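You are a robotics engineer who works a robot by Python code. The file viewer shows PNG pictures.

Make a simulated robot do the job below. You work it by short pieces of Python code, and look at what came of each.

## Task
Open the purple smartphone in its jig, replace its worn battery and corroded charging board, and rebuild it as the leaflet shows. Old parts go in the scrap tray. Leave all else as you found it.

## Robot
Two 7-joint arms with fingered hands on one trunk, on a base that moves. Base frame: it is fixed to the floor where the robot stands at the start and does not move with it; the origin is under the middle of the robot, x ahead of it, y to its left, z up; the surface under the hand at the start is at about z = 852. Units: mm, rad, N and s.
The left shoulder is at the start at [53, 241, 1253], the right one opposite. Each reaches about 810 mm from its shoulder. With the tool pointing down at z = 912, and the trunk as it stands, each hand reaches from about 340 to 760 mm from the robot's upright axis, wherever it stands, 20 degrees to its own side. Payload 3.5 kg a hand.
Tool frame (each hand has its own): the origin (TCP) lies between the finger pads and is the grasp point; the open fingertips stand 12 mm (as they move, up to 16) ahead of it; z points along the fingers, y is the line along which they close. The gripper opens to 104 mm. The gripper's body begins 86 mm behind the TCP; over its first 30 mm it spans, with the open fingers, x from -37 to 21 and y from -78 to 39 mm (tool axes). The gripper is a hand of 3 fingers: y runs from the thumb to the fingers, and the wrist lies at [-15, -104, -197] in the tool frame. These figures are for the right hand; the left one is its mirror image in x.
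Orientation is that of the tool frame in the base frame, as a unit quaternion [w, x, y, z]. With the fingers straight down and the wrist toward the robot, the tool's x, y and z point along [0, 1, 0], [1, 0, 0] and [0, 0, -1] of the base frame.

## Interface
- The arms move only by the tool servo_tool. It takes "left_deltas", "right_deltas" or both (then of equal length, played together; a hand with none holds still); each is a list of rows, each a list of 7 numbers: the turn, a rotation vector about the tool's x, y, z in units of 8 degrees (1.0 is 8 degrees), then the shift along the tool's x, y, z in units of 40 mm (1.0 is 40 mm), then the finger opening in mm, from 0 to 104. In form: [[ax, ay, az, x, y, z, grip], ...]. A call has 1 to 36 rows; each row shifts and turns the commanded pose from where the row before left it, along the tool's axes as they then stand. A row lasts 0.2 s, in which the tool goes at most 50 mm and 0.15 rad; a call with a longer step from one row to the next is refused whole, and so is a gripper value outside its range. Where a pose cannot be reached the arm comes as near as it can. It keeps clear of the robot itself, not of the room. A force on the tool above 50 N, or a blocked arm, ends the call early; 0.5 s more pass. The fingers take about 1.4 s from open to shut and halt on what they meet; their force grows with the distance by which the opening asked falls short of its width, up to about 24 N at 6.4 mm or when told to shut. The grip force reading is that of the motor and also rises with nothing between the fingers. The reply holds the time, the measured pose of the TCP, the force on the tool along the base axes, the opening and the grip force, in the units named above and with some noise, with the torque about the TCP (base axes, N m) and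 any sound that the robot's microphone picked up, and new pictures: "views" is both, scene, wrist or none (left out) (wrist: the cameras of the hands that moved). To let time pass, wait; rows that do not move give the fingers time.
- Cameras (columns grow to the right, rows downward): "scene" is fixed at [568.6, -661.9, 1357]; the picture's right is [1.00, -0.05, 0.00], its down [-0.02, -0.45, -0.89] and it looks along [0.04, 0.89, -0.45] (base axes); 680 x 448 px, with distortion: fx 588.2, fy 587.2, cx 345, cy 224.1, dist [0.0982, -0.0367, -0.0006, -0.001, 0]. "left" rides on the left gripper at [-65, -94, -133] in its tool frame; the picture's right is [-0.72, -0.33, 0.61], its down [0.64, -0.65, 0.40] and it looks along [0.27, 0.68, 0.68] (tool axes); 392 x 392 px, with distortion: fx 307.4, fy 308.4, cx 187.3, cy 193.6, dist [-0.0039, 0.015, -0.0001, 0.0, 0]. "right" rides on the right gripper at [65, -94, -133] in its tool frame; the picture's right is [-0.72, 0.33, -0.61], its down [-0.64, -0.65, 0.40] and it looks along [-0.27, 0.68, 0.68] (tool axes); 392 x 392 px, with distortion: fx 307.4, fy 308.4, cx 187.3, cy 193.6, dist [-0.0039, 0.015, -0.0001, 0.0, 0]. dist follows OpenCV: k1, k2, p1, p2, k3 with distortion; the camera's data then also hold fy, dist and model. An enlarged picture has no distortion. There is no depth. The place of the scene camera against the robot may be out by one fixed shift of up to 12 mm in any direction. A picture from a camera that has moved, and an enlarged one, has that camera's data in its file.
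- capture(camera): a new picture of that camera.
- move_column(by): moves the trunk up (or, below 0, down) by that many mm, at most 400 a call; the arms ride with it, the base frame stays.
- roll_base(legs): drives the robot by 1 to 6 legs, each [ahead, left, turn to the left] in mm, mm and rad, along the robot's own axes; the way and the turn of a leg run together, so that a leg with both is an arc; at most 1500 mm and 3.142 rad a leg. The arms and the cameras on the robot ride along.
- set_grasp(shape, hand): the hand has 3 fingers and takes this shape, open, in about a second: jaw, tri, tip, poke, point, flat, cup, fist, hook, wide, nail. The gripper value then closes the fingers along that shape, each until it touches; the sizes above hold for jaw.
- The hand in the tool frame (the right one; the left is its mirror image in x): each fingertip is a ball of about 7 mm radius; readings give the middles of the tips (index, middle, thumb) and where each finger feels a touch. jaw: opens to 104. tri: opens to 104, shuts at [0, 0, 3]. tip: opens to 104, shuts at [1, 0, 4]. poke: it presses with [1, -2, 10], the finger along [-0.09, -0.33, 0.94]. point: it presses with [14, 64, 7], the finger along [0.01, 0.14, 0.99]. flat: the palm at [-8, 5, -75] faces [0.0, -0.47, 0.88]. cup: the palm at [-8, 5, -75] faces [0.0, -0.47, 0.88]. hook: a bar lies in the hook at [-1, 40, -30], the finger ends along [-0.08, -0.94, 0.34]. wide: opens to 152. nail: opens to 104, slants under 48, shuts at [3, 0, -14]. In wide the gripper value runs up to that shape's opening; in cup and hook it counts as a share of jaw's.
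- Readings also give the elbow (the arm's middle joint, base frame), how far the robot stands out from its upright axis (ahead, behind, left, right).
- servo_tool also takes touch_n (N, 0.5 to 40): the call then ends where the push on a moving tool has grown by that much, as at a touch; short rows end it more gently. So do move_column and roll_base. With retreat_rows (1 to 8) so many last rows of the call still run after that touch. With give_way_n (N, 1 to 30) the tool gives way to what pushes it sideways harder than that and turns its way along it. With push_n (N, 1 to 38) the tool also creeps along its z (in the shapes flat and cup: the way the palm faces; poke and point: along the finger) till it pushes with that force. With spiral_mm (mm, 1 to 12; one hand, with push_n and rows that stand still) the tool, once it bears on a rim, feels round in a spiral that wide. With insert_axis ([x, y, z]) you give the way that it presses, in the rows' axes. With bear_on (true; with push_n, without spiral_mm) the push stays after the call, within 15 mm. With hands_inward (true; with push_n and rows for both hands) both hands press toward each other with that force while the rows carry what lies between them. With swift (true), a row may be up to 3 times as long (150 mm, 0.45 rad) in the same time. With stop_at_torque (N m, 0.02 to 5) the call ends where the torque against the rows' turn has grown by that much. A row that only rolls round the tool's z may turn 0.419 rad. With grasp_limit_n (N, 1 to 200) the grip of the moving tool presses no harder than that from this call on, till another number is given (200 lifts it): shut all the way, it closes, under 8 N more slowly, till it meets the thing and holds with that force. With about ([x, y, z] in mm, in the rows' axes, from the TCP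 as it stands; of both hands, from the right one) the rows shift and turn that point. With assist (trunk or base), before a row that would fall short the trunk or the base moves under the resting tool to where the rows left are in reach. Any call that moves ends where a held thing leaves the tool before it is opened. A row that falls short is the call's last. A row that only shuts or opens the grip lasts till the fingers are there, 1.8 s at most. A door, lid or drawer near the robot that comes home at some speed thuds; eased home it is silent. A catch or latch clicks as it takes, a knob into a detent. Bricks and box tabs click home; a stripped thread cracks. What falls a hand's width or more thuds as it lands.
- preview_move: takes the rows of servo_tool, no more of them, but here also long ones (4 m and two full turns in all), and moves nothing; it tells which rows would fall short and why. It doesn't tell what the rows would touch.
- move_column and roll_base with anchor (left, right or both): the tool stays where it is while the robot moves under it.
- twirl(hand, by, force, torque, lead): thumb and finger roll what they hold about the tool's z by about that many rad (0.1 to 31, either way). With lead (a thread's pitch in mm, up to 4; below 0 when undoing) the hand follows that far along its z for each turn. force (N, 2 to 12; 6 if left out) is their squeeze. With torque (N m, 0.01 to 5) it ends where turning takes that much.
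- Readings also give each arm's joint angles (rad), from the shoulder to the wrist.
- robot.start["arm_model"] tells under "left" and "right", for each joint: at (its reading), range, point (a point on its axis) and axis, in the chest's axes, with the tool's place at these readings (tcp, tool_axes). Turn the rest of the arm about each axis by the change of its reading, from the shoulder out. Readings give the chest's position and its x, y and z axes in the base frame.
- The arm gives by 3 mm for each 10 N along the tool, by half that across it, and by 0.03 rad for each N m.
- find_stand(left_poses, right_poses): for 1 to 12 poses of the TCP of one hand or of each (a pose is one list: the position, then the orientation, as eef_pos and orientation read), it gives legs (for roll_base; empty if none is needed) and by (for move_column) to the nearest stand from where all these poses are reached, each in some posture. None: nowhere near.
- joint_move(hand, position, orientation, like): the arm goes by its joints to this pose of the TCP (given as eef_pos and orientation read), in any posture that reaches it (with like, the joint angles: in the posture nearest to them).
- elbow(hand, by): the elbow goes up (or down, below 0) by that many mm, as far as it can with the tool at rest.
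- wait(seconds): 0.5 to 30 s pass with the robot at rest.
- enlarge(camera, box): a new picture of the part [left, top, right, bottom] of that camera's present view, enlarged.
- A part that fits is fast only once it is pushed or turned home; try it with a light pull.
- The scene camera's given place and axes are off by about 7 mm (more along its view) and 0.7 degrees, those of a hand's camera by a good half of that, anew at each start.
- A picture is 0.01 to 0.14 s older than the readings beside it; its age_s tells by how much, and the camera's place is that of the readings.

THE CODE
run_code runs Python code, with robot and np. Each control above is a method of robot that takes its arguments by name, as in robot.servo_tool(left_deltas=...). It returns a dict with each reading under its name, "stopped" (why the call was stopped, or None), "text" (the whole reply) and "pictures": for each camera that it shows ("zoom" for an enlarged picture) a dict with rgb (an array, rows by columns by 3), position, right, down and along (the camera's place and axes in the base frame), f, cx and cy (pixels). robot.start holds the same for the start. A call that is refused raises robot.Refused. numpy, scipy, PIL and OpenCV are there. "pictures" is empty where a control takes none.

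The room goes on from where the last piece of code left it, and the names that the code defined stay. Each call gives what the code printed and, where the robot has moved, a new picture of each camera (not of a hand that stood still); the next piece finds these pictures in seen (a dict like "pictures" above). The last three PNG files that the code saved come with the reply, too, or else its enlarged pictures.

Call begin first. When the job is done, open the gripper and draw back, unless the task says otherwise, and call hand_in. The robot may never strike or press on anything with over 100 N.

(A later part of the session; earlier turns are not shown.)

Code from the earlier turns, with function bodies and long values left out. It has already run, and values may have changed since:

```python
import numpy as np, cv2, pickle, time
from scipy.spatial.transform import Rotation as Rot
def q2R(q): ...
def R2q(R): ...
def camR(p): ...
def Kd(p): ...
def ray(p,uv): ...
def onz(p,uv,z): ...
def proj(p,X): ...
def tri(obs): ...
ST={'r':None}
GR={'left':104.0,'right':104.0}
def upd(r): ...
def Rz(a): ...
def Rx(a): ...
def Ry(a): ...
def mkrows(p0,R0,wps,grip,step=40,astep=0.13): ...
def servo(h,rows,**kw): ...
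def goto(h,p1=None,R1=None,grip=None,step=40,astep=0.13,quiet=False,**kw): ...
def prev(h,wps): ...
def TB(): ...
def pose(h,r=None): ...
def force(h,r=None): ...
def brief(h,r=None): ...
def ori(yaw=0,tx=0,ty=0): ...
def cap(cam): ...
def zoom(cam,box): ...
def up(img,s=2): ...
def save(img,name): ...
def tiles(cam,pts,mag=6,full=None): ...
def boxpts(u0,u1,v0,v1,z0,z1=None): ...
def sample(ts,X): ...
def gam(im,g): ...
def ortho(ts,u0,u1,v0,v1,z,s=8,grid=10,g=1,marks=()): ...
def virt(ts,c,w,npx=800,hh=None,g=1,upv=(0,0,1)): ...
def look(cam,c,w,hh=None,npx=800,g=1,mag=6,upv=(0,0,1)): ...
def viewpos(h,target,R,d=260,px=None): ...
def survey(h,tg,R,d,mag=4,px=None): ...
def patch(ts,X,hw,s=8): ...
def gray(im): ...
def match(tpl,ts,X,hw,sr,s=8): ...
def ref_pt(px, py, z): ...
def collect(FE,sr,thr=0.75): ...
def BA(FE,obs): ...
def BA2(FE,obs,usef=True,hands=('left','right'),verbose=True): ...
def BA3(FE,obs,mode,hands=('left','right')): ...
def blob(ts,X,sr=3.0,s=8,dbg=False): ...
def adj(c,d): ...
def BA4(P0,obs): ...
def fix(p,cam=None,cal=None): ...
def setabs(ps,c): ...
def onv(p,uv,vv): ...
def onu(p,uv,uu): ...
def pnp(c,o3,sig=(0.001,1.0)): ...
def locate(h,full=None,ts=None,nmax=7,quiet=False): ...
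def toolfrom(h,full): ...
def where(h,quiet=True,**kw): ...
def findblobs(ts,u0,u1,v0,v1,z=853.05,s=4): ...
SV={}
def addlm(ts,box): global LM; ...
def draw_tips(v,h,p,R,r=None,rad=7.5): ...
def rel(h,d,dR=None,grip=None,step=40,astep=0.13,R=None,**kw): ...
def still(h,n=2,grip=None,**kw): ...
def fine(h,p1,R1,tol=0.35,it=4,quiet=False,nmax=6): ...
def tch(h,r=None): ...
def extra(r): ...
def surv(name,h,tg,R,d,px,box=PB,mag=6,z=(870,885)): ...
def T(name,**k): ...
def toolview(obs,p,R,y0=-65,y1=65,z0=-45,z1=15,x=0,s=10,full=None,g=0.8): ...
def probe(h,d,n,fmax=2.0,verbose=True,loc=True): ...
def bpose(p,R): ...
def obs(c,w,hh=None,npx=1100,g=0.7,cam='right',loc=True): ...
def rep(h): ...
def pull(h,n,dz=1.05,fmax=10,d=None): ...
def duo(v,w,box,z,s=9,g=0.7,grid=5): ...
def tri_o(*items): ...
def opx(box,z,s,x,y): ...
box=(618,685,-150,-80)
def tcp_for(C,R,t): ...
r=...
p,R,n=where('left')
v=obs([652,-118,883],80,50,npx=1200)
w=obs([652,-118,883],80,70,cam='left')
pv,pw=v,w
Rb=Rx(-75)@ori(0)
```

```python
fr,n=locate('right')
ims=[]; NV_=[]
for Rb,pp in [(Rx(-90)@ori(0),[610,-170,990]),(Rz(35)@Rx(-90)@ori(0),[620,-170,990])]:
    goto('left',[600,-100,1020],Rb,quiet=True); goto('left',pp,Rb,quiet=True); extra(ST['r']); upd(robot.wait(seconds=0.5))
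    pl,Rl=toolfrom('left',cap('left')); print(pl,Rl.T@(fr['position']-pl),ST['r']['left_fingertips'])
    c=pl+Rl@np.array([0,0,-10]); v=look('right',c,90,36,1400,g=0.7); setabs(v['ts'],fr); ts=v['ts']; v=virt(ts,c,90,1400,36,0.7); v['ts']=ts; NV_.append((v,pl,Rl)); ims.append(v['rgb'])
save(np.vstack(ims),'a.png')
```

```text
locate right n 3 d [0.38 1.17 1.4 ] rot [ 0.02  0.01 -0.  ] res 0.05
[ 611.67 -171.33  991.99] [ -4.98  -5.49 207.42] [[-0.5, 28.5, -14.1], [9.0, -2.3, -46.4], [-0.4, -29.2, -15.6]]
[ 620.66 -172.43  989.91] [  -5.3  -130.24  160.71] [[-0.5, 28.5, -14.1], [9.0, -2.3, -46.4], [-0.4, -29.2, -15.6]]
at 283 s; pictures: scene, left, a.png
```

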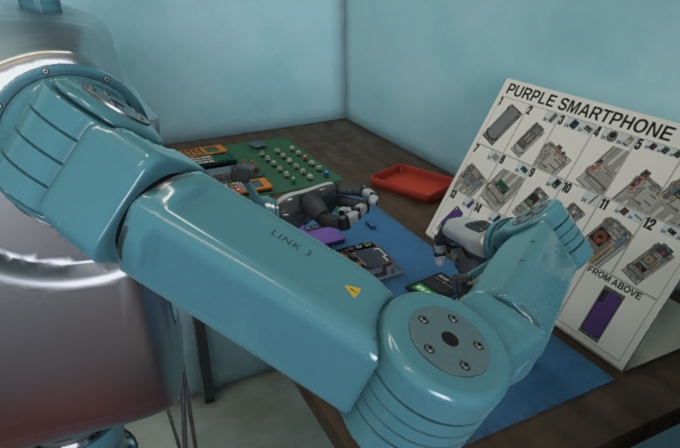

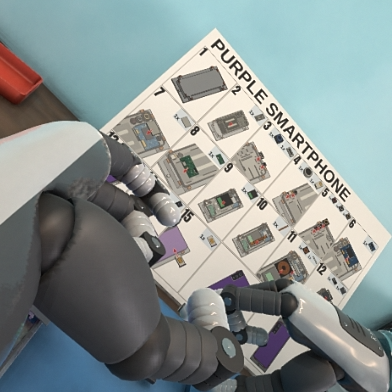

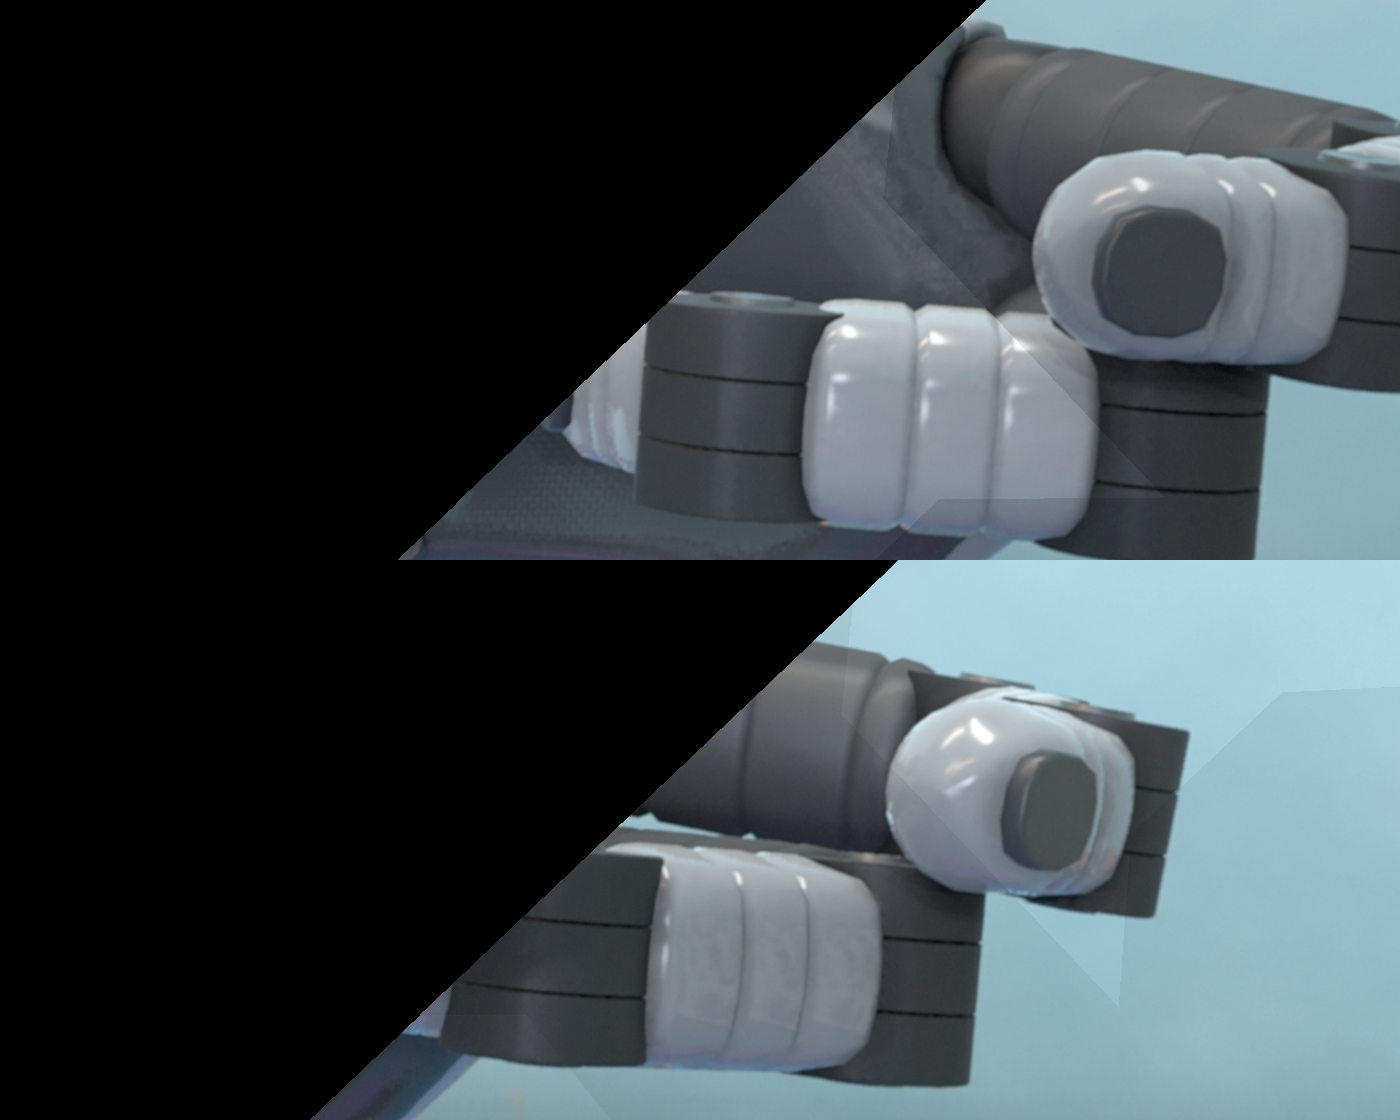

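```python
goto('left',[600,-80,1020],Rx(-90)@ori(0),quiet=True); goto('left',[620,-80,1000],ori(-30),quiet=True); extra(ST['r'])
upd(robot.set_grasp(shape='jaw',hand='left')); GR['left']=104.
cs={}
for n,pr,pl in [('NR',(307,574),(1204,501)),('FR',(1057,549),(1211,91)),('FL',(881,218),(747,72))]:
    cs[n],res=tri_o((pv,onz(pv,pr,883)),(pw,opx(box,883,9,pl[0]-630,pl[1]))); print(n,cs[n],res)
cs['NL']=cs['NR']+cs['FL']-cs['FR']; print(cs['NL'],proj(pv,cs['NL']))
def frame4(cs):
    eu=cs['FR']+cs['FL']-cs['NR']-cs['NL']; ev=cs['FL']+cs['NL']-cs['FR']-cs['NR']; L=(np.linalg.norm(eu)/2,np.linalg.norm(ev)/2)
    eu/=np.linalg.norm(eu); ev/=np.linalg.norm(ev); U,S,Vt=np.linalg.svd(np.c_[eu,ev,np.cross(eu,ev)]); Rp=U@Vt
    C=sum(cs.values())/4; print('centre',C,'size',np.round(L,2),'rot',np.degrees(Rot.from_matrix(Rp).as_rotvec())); return C,Rp
C,Rp=frame4(cs)
Rg=Rp@ori(-90); pg=tcp_for(C-Rp[:,2]*0.35,Rg,[1,0,4.0]); print(pg)
goto('left',pg+[0,0,40],Rg,grip=57,quiet=True); fine('left',pg+[0,0,12],Rg,tol=0.6); print(ST['r']['left_fingertips'],ST['r']['left_finger_gap'])
v=obs([651,-118,886],90,50,npx=1100); w=obs([651,-118,886],90,70,npx=1100,cam='left'); save(np.vstack([v['rgb'],w['rgb']]),'a.png')
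```

```text
NR [ 629.55 -143.63  882.36] [0.03 0.03]
FR [ 676.53 -143.82  880.32] [0.05 0.05]
FL [677.1  -92.96 882.89] [0.07 0.07]
[630.11 -92.78 884.94] [234.86 231.86]
centre [ 653.32 -118.3   882.63] size [47.03 50.93] rot [ 2.91  2.49 -0.43]
[ 652.48 -118.48  886.31]
 fine left n 6 e [  3.17   0.37 -29.33] er [ 0.21 -0.31  0.37]
 fine left n 6 e [-0.23 -0.94  1.14] er [-0.22 -0.15 -0.08]
 fine left n 6 e [ 0.01 -0.12 -0.12] er [-0.01  0.35 -0.09]
 fine left n 6 e [-1.07  0.44  0.07] er [ 0.02  0.32 -0.09]
 fine left n 6 e [-0.03  0.14  0.14] er [-0.17 -0.14 -0.09]
[[-6.0, 36.8, 3.9], [10.1, 35.9, 3.7], [-0.2, -36.2, 2.7]] 57.7
at 293 s; pictures: scene, left, a.png
```

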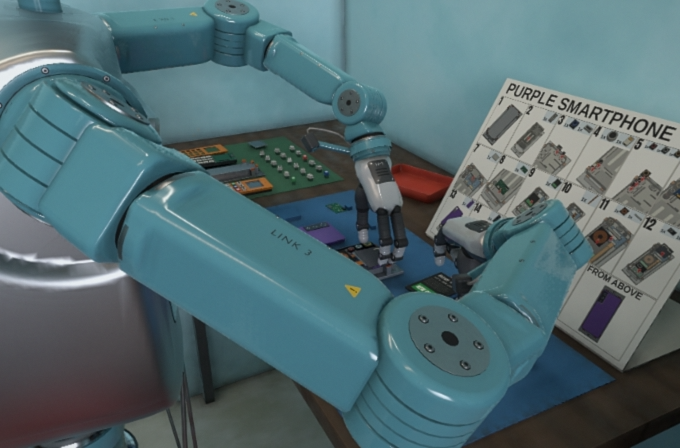

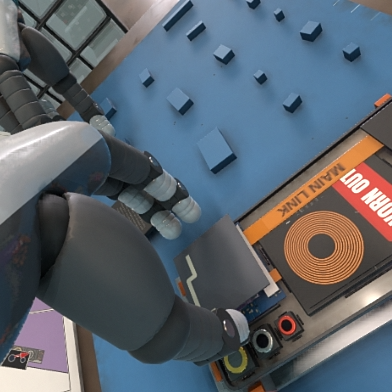

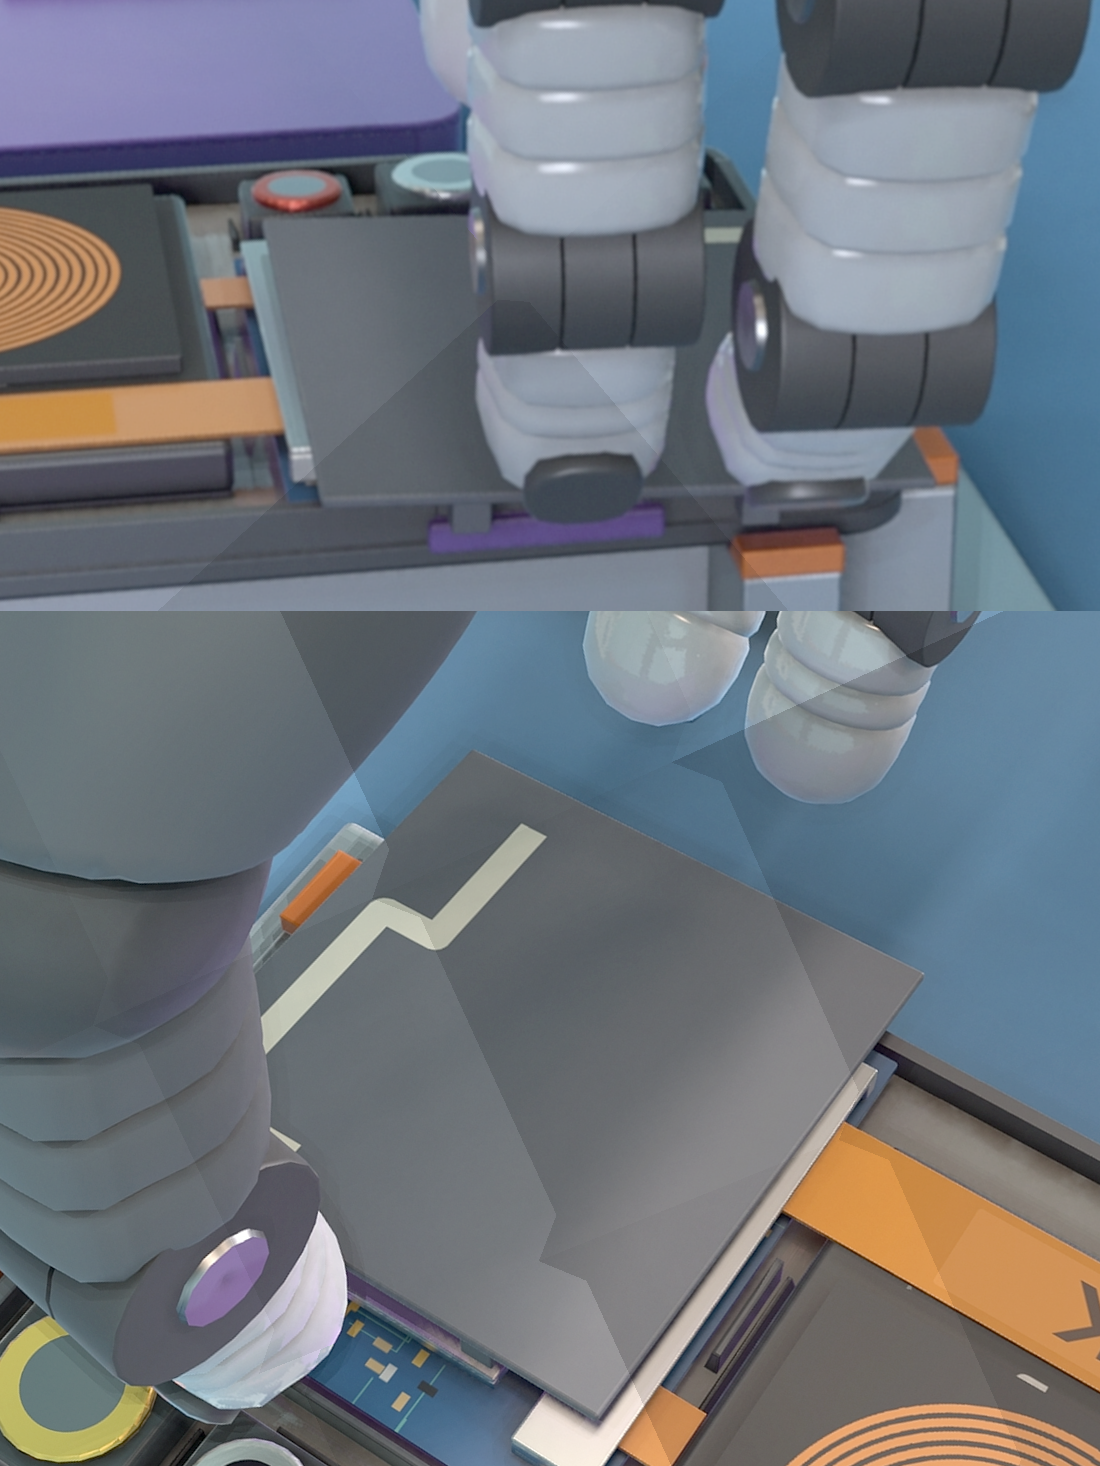

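```python
Rg2=Rx(3)@Rg
fine('left',pg+[0,-2.6,9],Rg2,tol=0.6,it=3)
p,f=probe('left',[0,0,-1.05],10,0.8); print(ST['r']['left_fingertips'])
v=obs([651,-118,886],90,50,npx=1100); w=obs([651,-110,886],90,70,npx=1100,cam='left'); save(np.vstack([v['rgb'],w['rgb']]),'a.png')
```

```text
fine left n 6 e [-0.02 -2.46 -2.85] er [ 2.83 -0.14 -0.09]
 fine left n 6 e [ 0.3  -0.92 -0.56] er [-0.14 -0.04 -0.04]
 fine left n 6 e [-0.03  1.    0.45] er [ 0.29 -0.26 -0.04]
 fine left n 6 e [ 0.35 -0.3   0.3 ] er [0.13 0.35 0.48]
   0 [ 652.31 -120.72  894.91] F [-0.01 -0.15  0.26] gap 57.7 None
   1 [ 652.28 -120.72  893.28] F [-0.61 -0.07  0.04] gap 57.7 None
   2 [ 652.16 -120.8   892.43] F [-0.14 -0.27  0.08] gap 57.7 None
   3 [ 652.1  -120.86  891.52] F [-0.03 -0.47 -0.1 ] gap 57.7 None
   4 [ 652.03 -120.84  890.44] F [-0.13  0.25 -0.16] gap 57.7 None
   5 [ 652.09 -120.86  889.08] F [-0.1  -0.14  0.03] gap 57.7 None
   6 [ 652.09 -120.94  888.61] F [-0.22 -0.29  0.18] gap 57.7 None
   7 [ 652.04 -121.02  887.8 ] F [-0.26 -0.54  0.74] gap 57.7 [None, None, [4.9, -38.9, 10.5]]
   8 [ 652.15 -121.24  887.56] F [-0.05 -0.86  2.17] gap 57.7 [None, None, [4.6, -40.0, 10.5]]
[[-6.0, 36.8, 3.9], [10.1, 35.9, 3.7], [0.2, -36.4, 3.3]]
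at 305 s; pictures: scene, left, a.png
```

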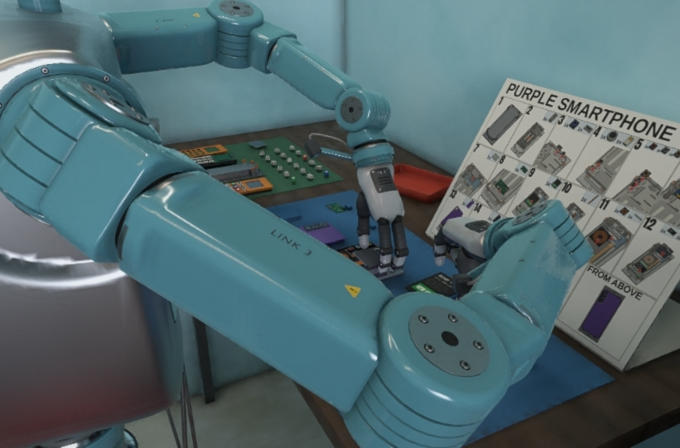

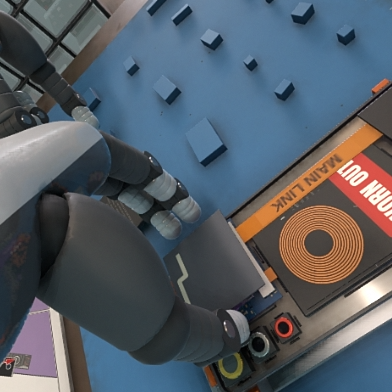

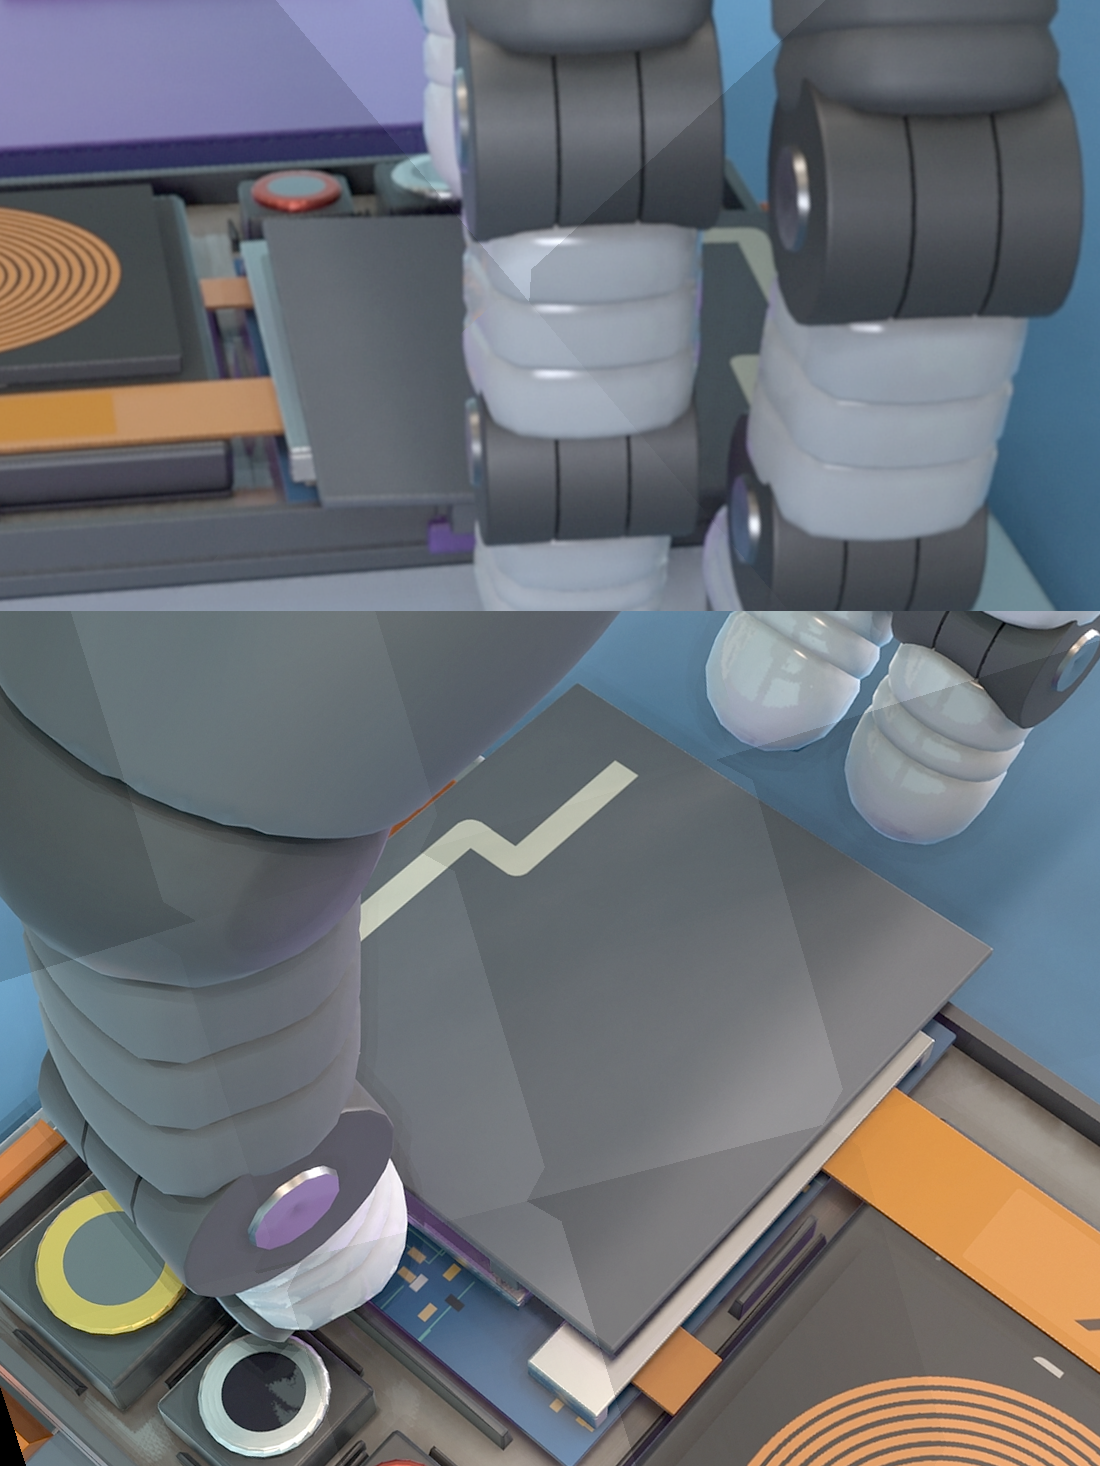

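```python
rel('left',[0,0,3]); rel('left',[-3,-0.8,0]); p,f=probe('left',[0,0,-1.05],6,0.5)
rel('left',[0,0,1.05]); 
r=still('left',1,grip=40,grasp_limit_n=4); extra(r); r=still('left',3); rep('left'); print(r['left_fingertips'])
w=obs([651,-110,886],90,70,npx=1100,cam='left'); save(w['rgb'],'a.png')
```

```text
0 [ 649.1  -122.03  888.68] F [ 0.12 -0.46  0.22] gap 57.9 None
   1 [ 648.88 -122.12  887.7 ] F [ 0.15 -0.16  0.49] gap 57.9 None
   2 [ 648.98 -122.03  887.15] F [ 0.06 -0.33  1.57] gap 58.0 [None, None, [0.0, -41.0, 11.8]]
   left p [ 651.   -122.51  887.7 ] F [0.75 0.29 1.05] gap 45.4 gf 4.3 [[-6.8, 24.3, 4.1], [10.0, 23.5, 3.7], [0.5, -27.0, 8.0]]
[[-6.6, 28.8, 3.5], [11.0, 29.7, 4.0], [-0.1, -31.4, 3.3]]
at 313 s; pictures: scene, left, a.png
```

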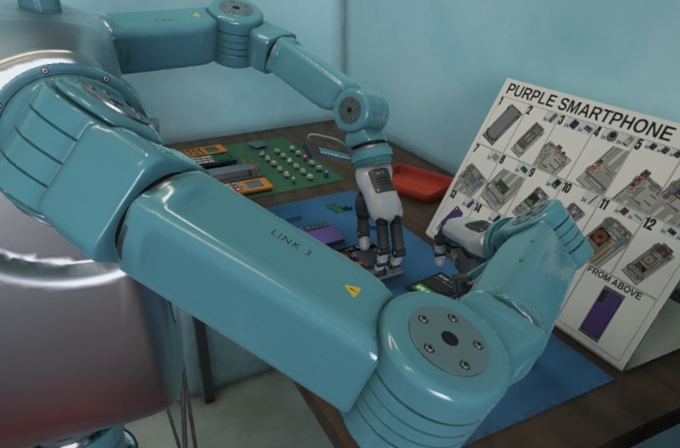

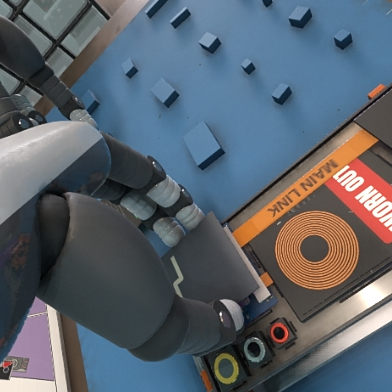

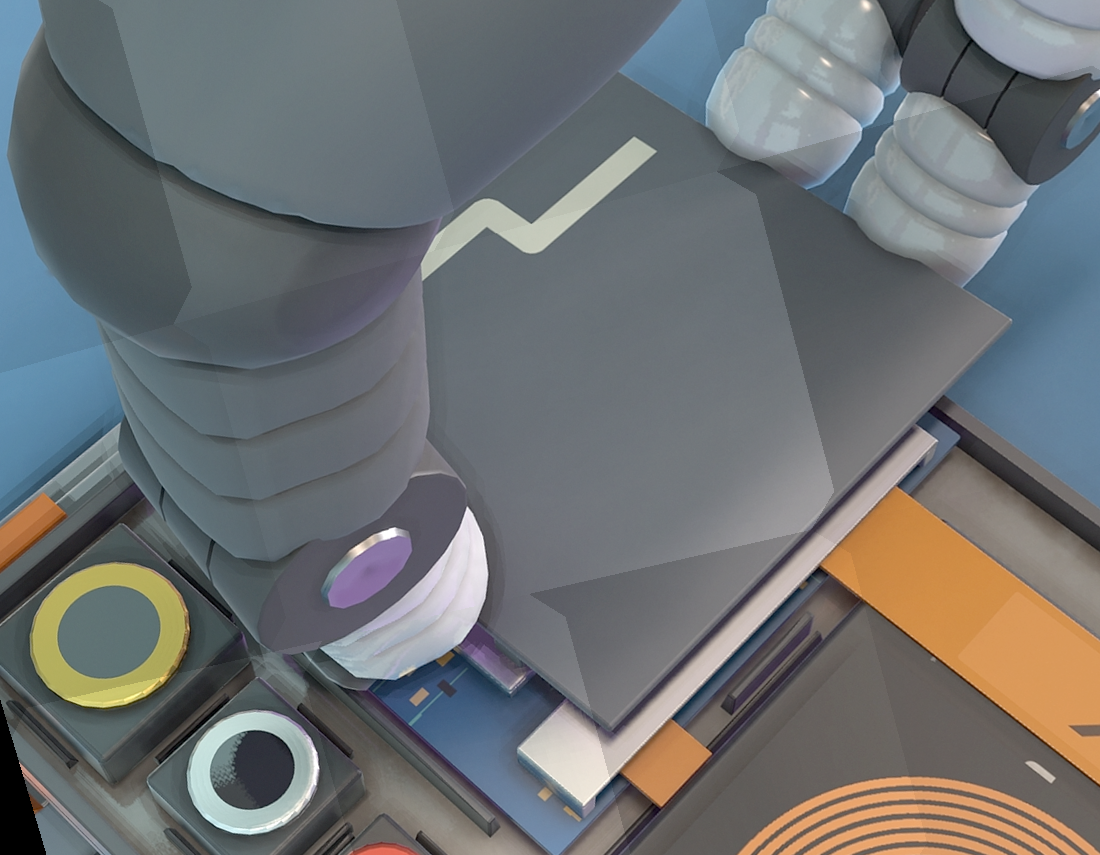

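```python
pull('left',4,dz=1.5,fmax=3)
w=obs([651,-110,886],90,70,npx=1100,cam='left'); save(w['rgb'],'a.png')
```

```text
left p [ 650.97 -121.84  889.5 ] F [ 0.04 -0.94  2.08] gap 39.3 gf 1.2 [[-5.6, 20.7, 2.7], [10.2, 20.5, 3.0], [-0.1, -27.7, 8.7]]
   left p [ 649.93 -121.48  891.5 ] F [-0.19  0.07  0.27] gap 39.2 gf 0.5 [[-6.2, 20.1, 2.7], [9.7, 20.0, 3.4], [1.5, -29.0, 10.4]]
STOPPED: stopped in row 1 (left hand): the held thing left the tool; the commanded pose is now the measured one
   left p [ 650.97 -123.05  892.2 ] F [-0.16 -0.26  0.53] gap 39.3 gf 0.1 None
  >> stopped in row 1 (left hand): the held thing left the tool; the commanded pose is now the measured one
at 317 s; pictures: scene, left, a.png
```

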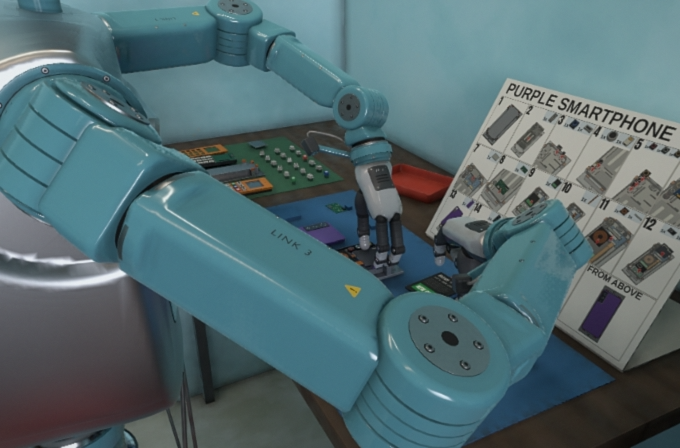

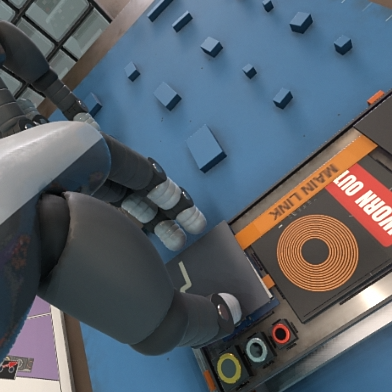

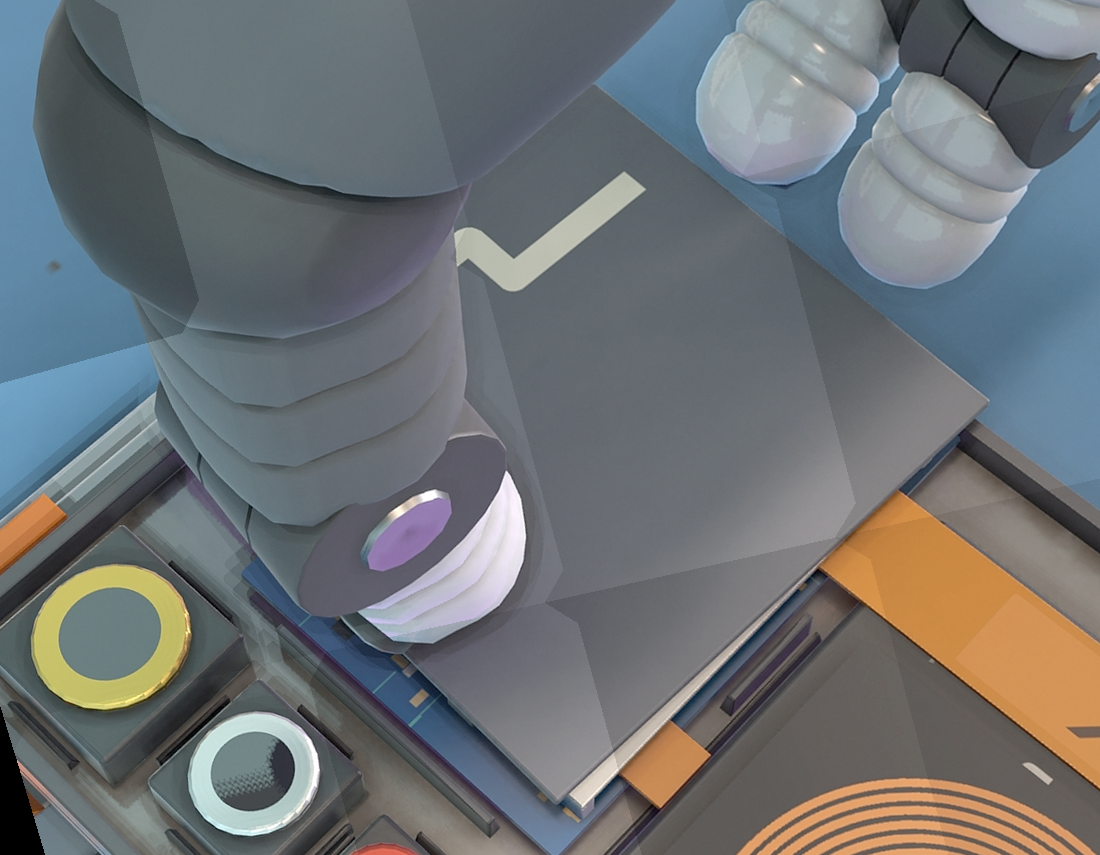

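```python
rel('left',[0,0,50],step=8); goto('left',[660,60,960],ori(-30),quiet=True); upd(robot.set_grasp(shape='nail',hand='left')); GR['left']=104.
still('left',2,grip=32)
Cb=np.array([709.75,138.6,853.45]); Rg=ori(4.5); pg=tcp_for(Cb,Rg,[-1.8,-0.7,-7.7]); print(pg)
goto('left',pg+[0,0,30],Rg,quiet=True); extra(ST['r']); fine('left',pg+[0,0,6],Rg,tol=0.6); print(ST['r']['left_fingertips'],ST['r']['left_finger_gap'])
r=still('left',8,push_n=3); rep('left')
w=obs([710,136,856],70,60,npx=1000,cam='left'); v=obs([710,136,860],80,35,npx=1000); save(np.vstack([v['rgb'],w['rgb']]),'a.png')
```

```text
[710.31 140.45 845.75]
 fine left n 3 e [  0.65   1.6  -24.49] er [-0.06 -0.24 -0.05]
 fine left n 4 e [1.48 0.05 0.13] er [-0.1  -0.27  0.04]
 fine left n 4 e [-0.91  0.31  0.24] er [0.16 0.19 0.08]
 fine left n 4 e [-0.2 -0.4  0.1] er [0.2  0.19 0.04]
[[-1.5, 23.2, -14.2], [8.6, -3.8, -47.3], [-1.4, -23.8, -15.2]] 31.7
   left p [711.12 140.82 845.5 ] F [0.08 0.25 0.98] gap 32.0 gf 0.1 [[-5.7, 19.1, -7.3], None, [-0.6, -24.2, -7.0]]
at 329 s; pictures: scene, left, a.png
```

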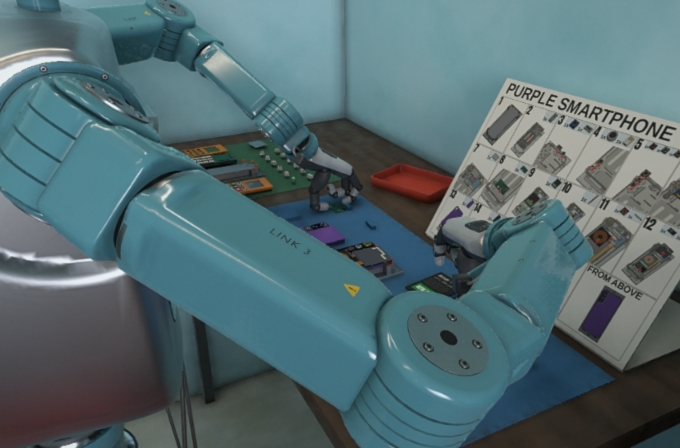

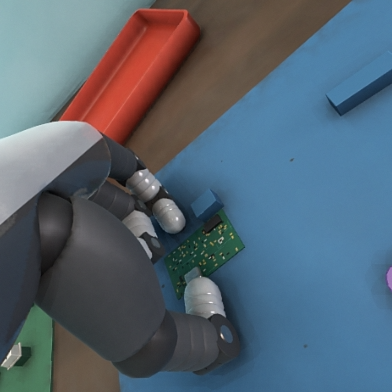

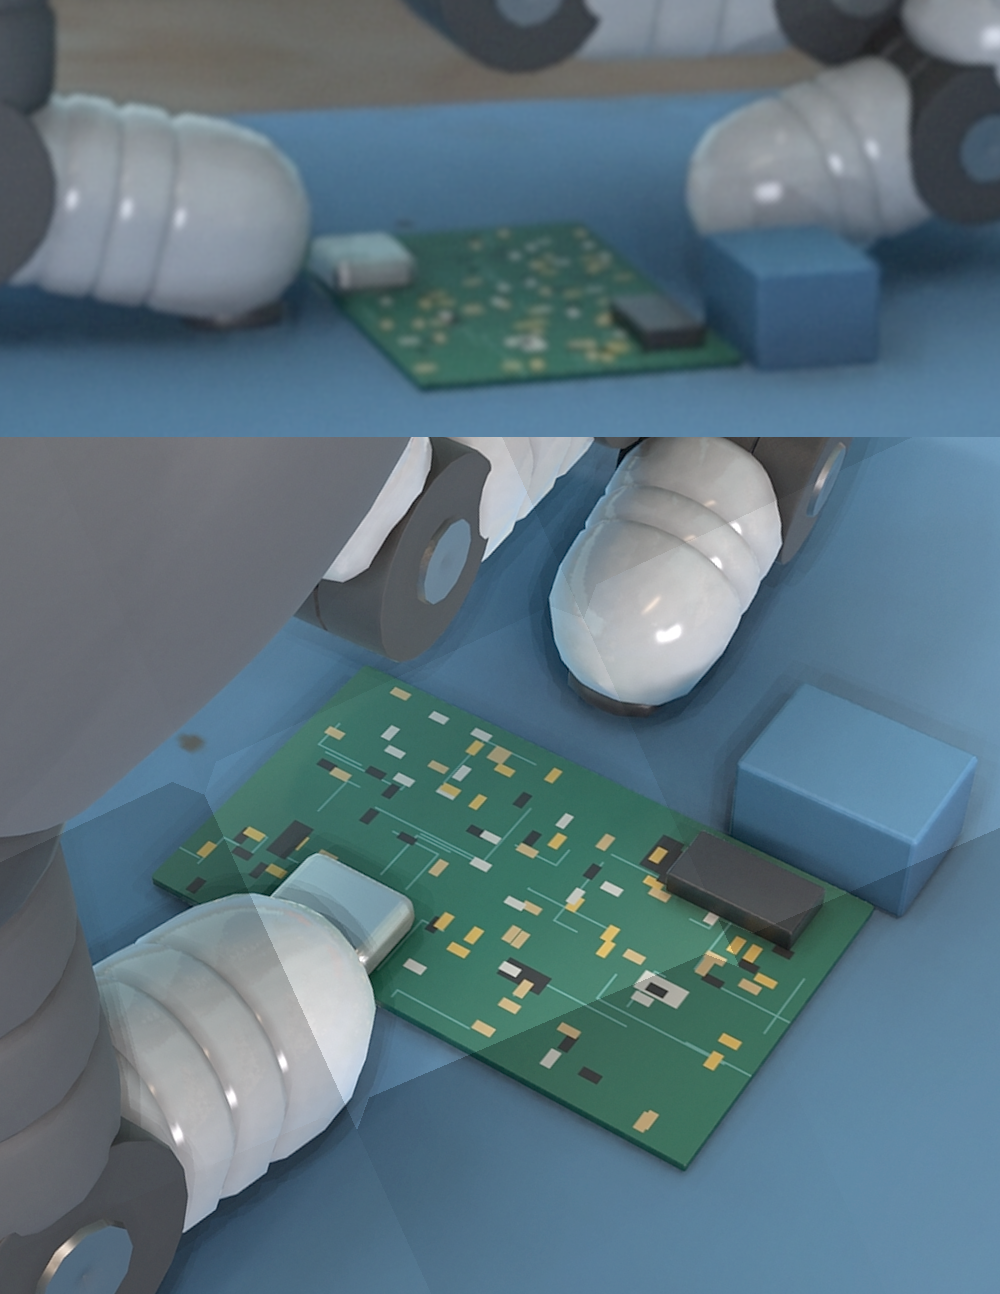

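```python
rel('left',[0,0,30],step=10); still('left',2,grip=45)
Cb=np.array([710.0,135.1,853.45]); Rg=ori(-85.5); pg=tcp_for(Cb,Rg,[-1,-0.7,-7.7]); print(pg)
goto('left',pg+[0,0,30],Rg,quiet=True); extra(ST['r']); fine('left',pg+[0,0,5],Rg,tol=0.7); print(ST['r']['left_fingertips'],ST['r']['left_finger_gap'])
r=still('left',12,push_n=3); rep('left')
w0=obs([710,136,856],70,50,npx=1000,cam='left')
r=still('left',4,grip=0,grasp_limit_n=5,push_n=3); rep('left'); print(r['left_fingertips'])
w=obs([710,136,856],70,50,npx=1000,cam='left'); save(np.vstack([w0['rgb'],w['rgb']]),'a.png')
```

```text
[711.05 134.48 845.75]
 fine left n 6 e [  1.95  -0.59 -25.46] er [ 0.63  0.12 -0.17]
 fine left n 6 e [-0.56 -0.61  0.38] er [-0.38 -0.09 -0.14]
 fine left n 6 e [-0.18  0.27 -0.02] er [ 0.22  0.17 -0.16]
[[-1.2, 30.1, -13.5], [8.6, -3.8, -47.3], [-0.2, -30.7, -15.5]] 44.9
   left p [713.43 135.5  845.1 ] F [ 0.16 -0.01  1.89] gap 45.1 gf 0.1 [[-5.1, 25.0, -5.8], None, [3.2, -24.2, -5.6]]
   left p [713.41 134.96 845.2 ] F [ 0.19 -0.69  2.75] gap 37.4 gf 5.3 [[0.1, 22.3, -6.8], None, [1.0, -21.8, -6.9]]
[[-0.9, 26.3, -13.9], [9.1, -3.0, -52.9], [-1.0, -27.7, -15.0]]
at 339 s; pictures: scene, left, a.png
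```

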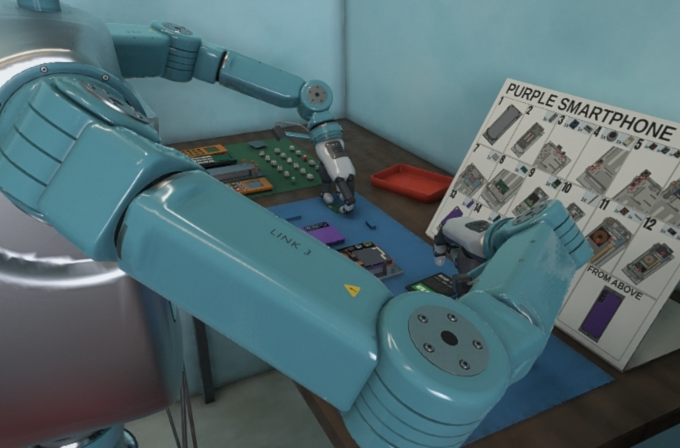

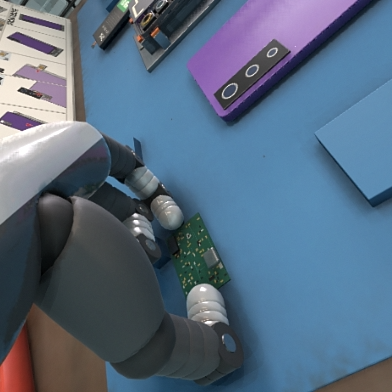

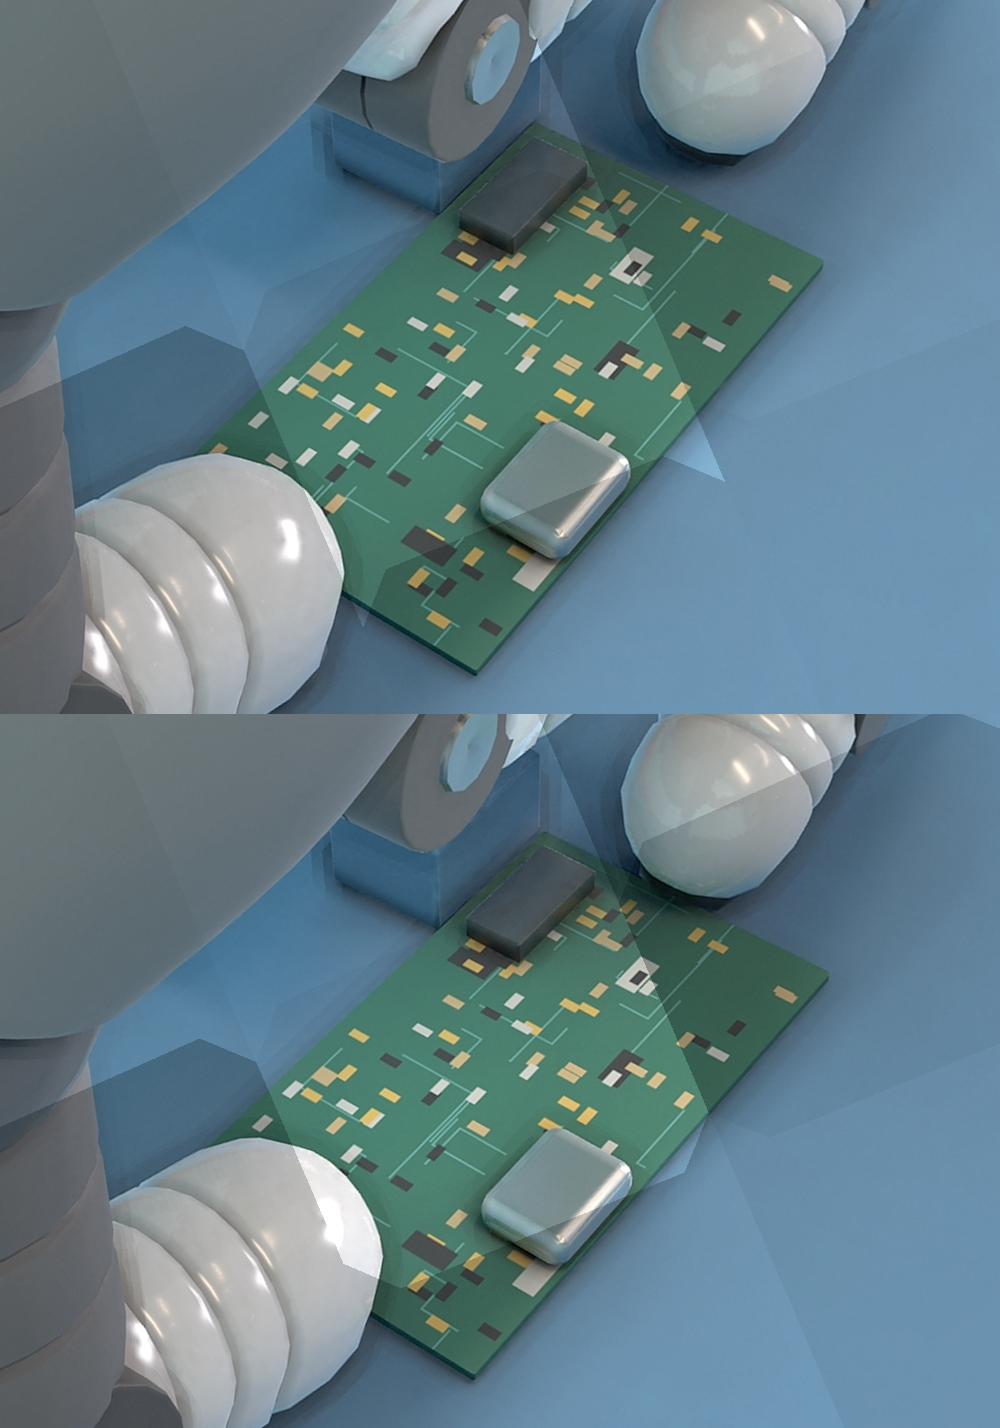

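```python
r=rel('left',[0,0,8],step=8); rep('left')
for i in range(4): r=still('left',4); rep('left')
w=obs([710,136,862],70,50,npx=1000,cam='left'); v=obs([710,136,864],60,35,npx=1000); save(np.vstack([v['rgb'],w['rgb']]),'a.png')
```

```text
STOPPED: stopped in row 1 (left hand): the held thing left the tool; the commanded pose is now the measured one
   left p [711.44 133.77 851.6 ] F [-0.68  0.2  -0.5 ] gap 24.6 gf 0.1 None
  >> stopped in row 1 (left hand): the held thing left the tool; the commanded pose is now the measured one
   left p [711.53 133.72 851.5 ] F [-0.11 -0.    0.26] gap 0.1 gf 4.9 None
   left p [711.53 133.72 851.5 ] F [-0.33  0.04 -0.05] gap 0.1 gf 5.4 None
   left p [711.53 133.72 851.5 ] F [-0.19 -0.28 -0.22] gap 0.1 gf 4.8 None
   left p [711.53 133.72 851.5 ] F [-0.03 -0.23 -0.05] gap 0.1 gf 5.1 None
at 345 s; pictures: scene, left, a.png
```

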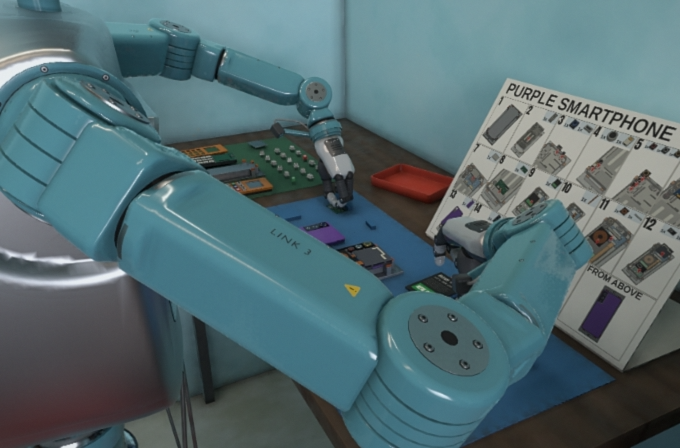

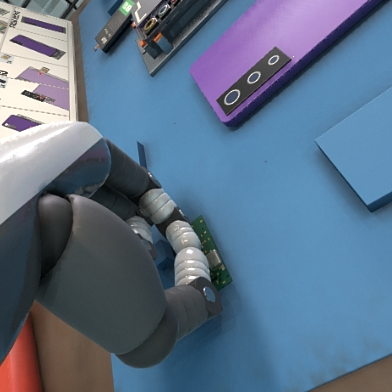

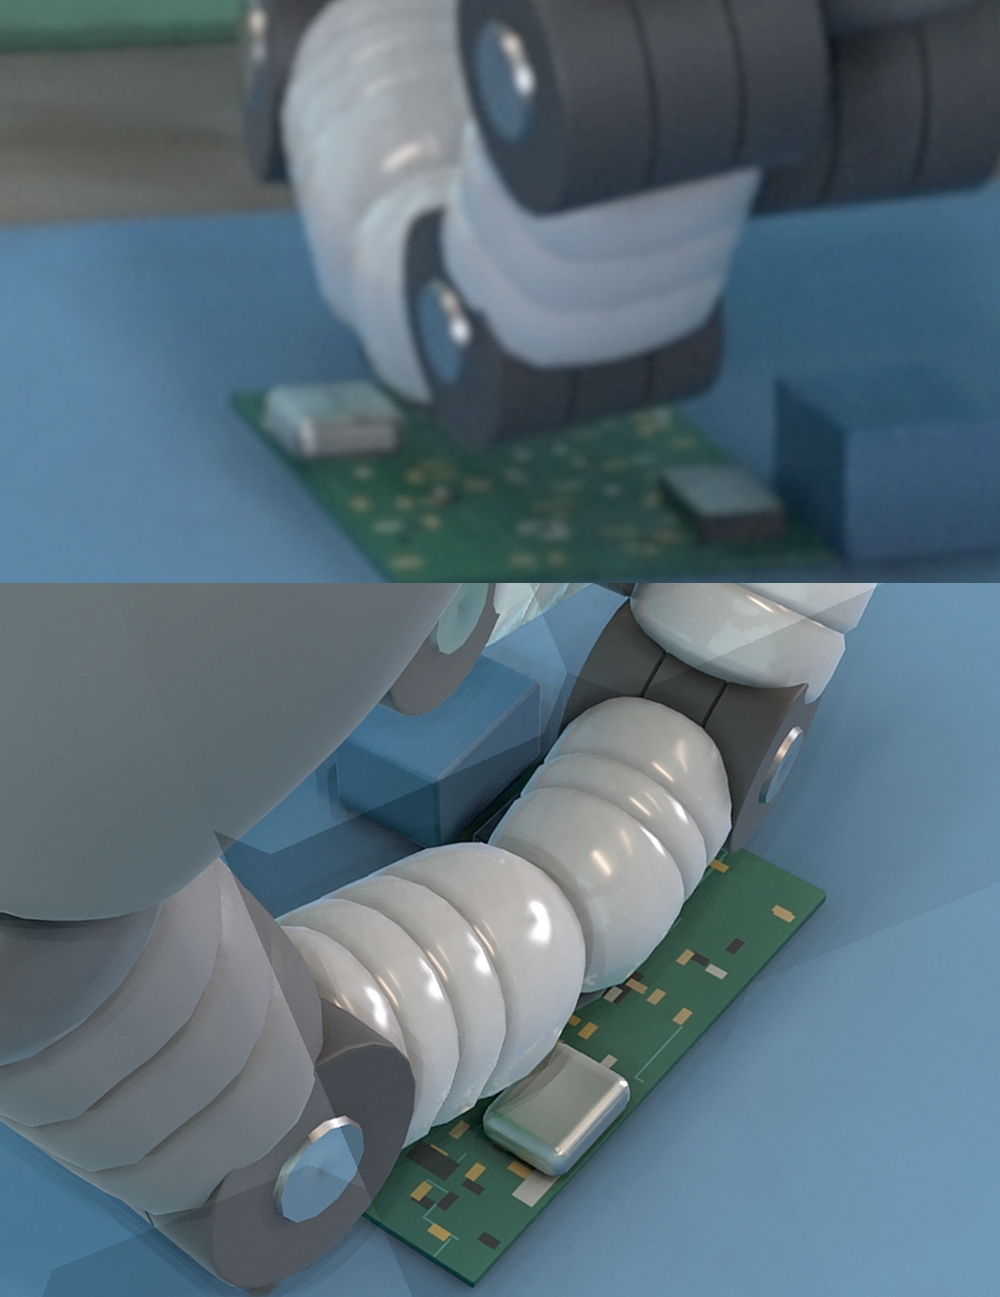

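```python
rel('left',[0,0,40],step=10); still('left',2,grip=40)
save(ortho(SV['L1']['ts'],510,640,110,180,861,s=7,grid=5),'a.png')
```

```text
at 347 s; pictures: scene, left, a.png
```

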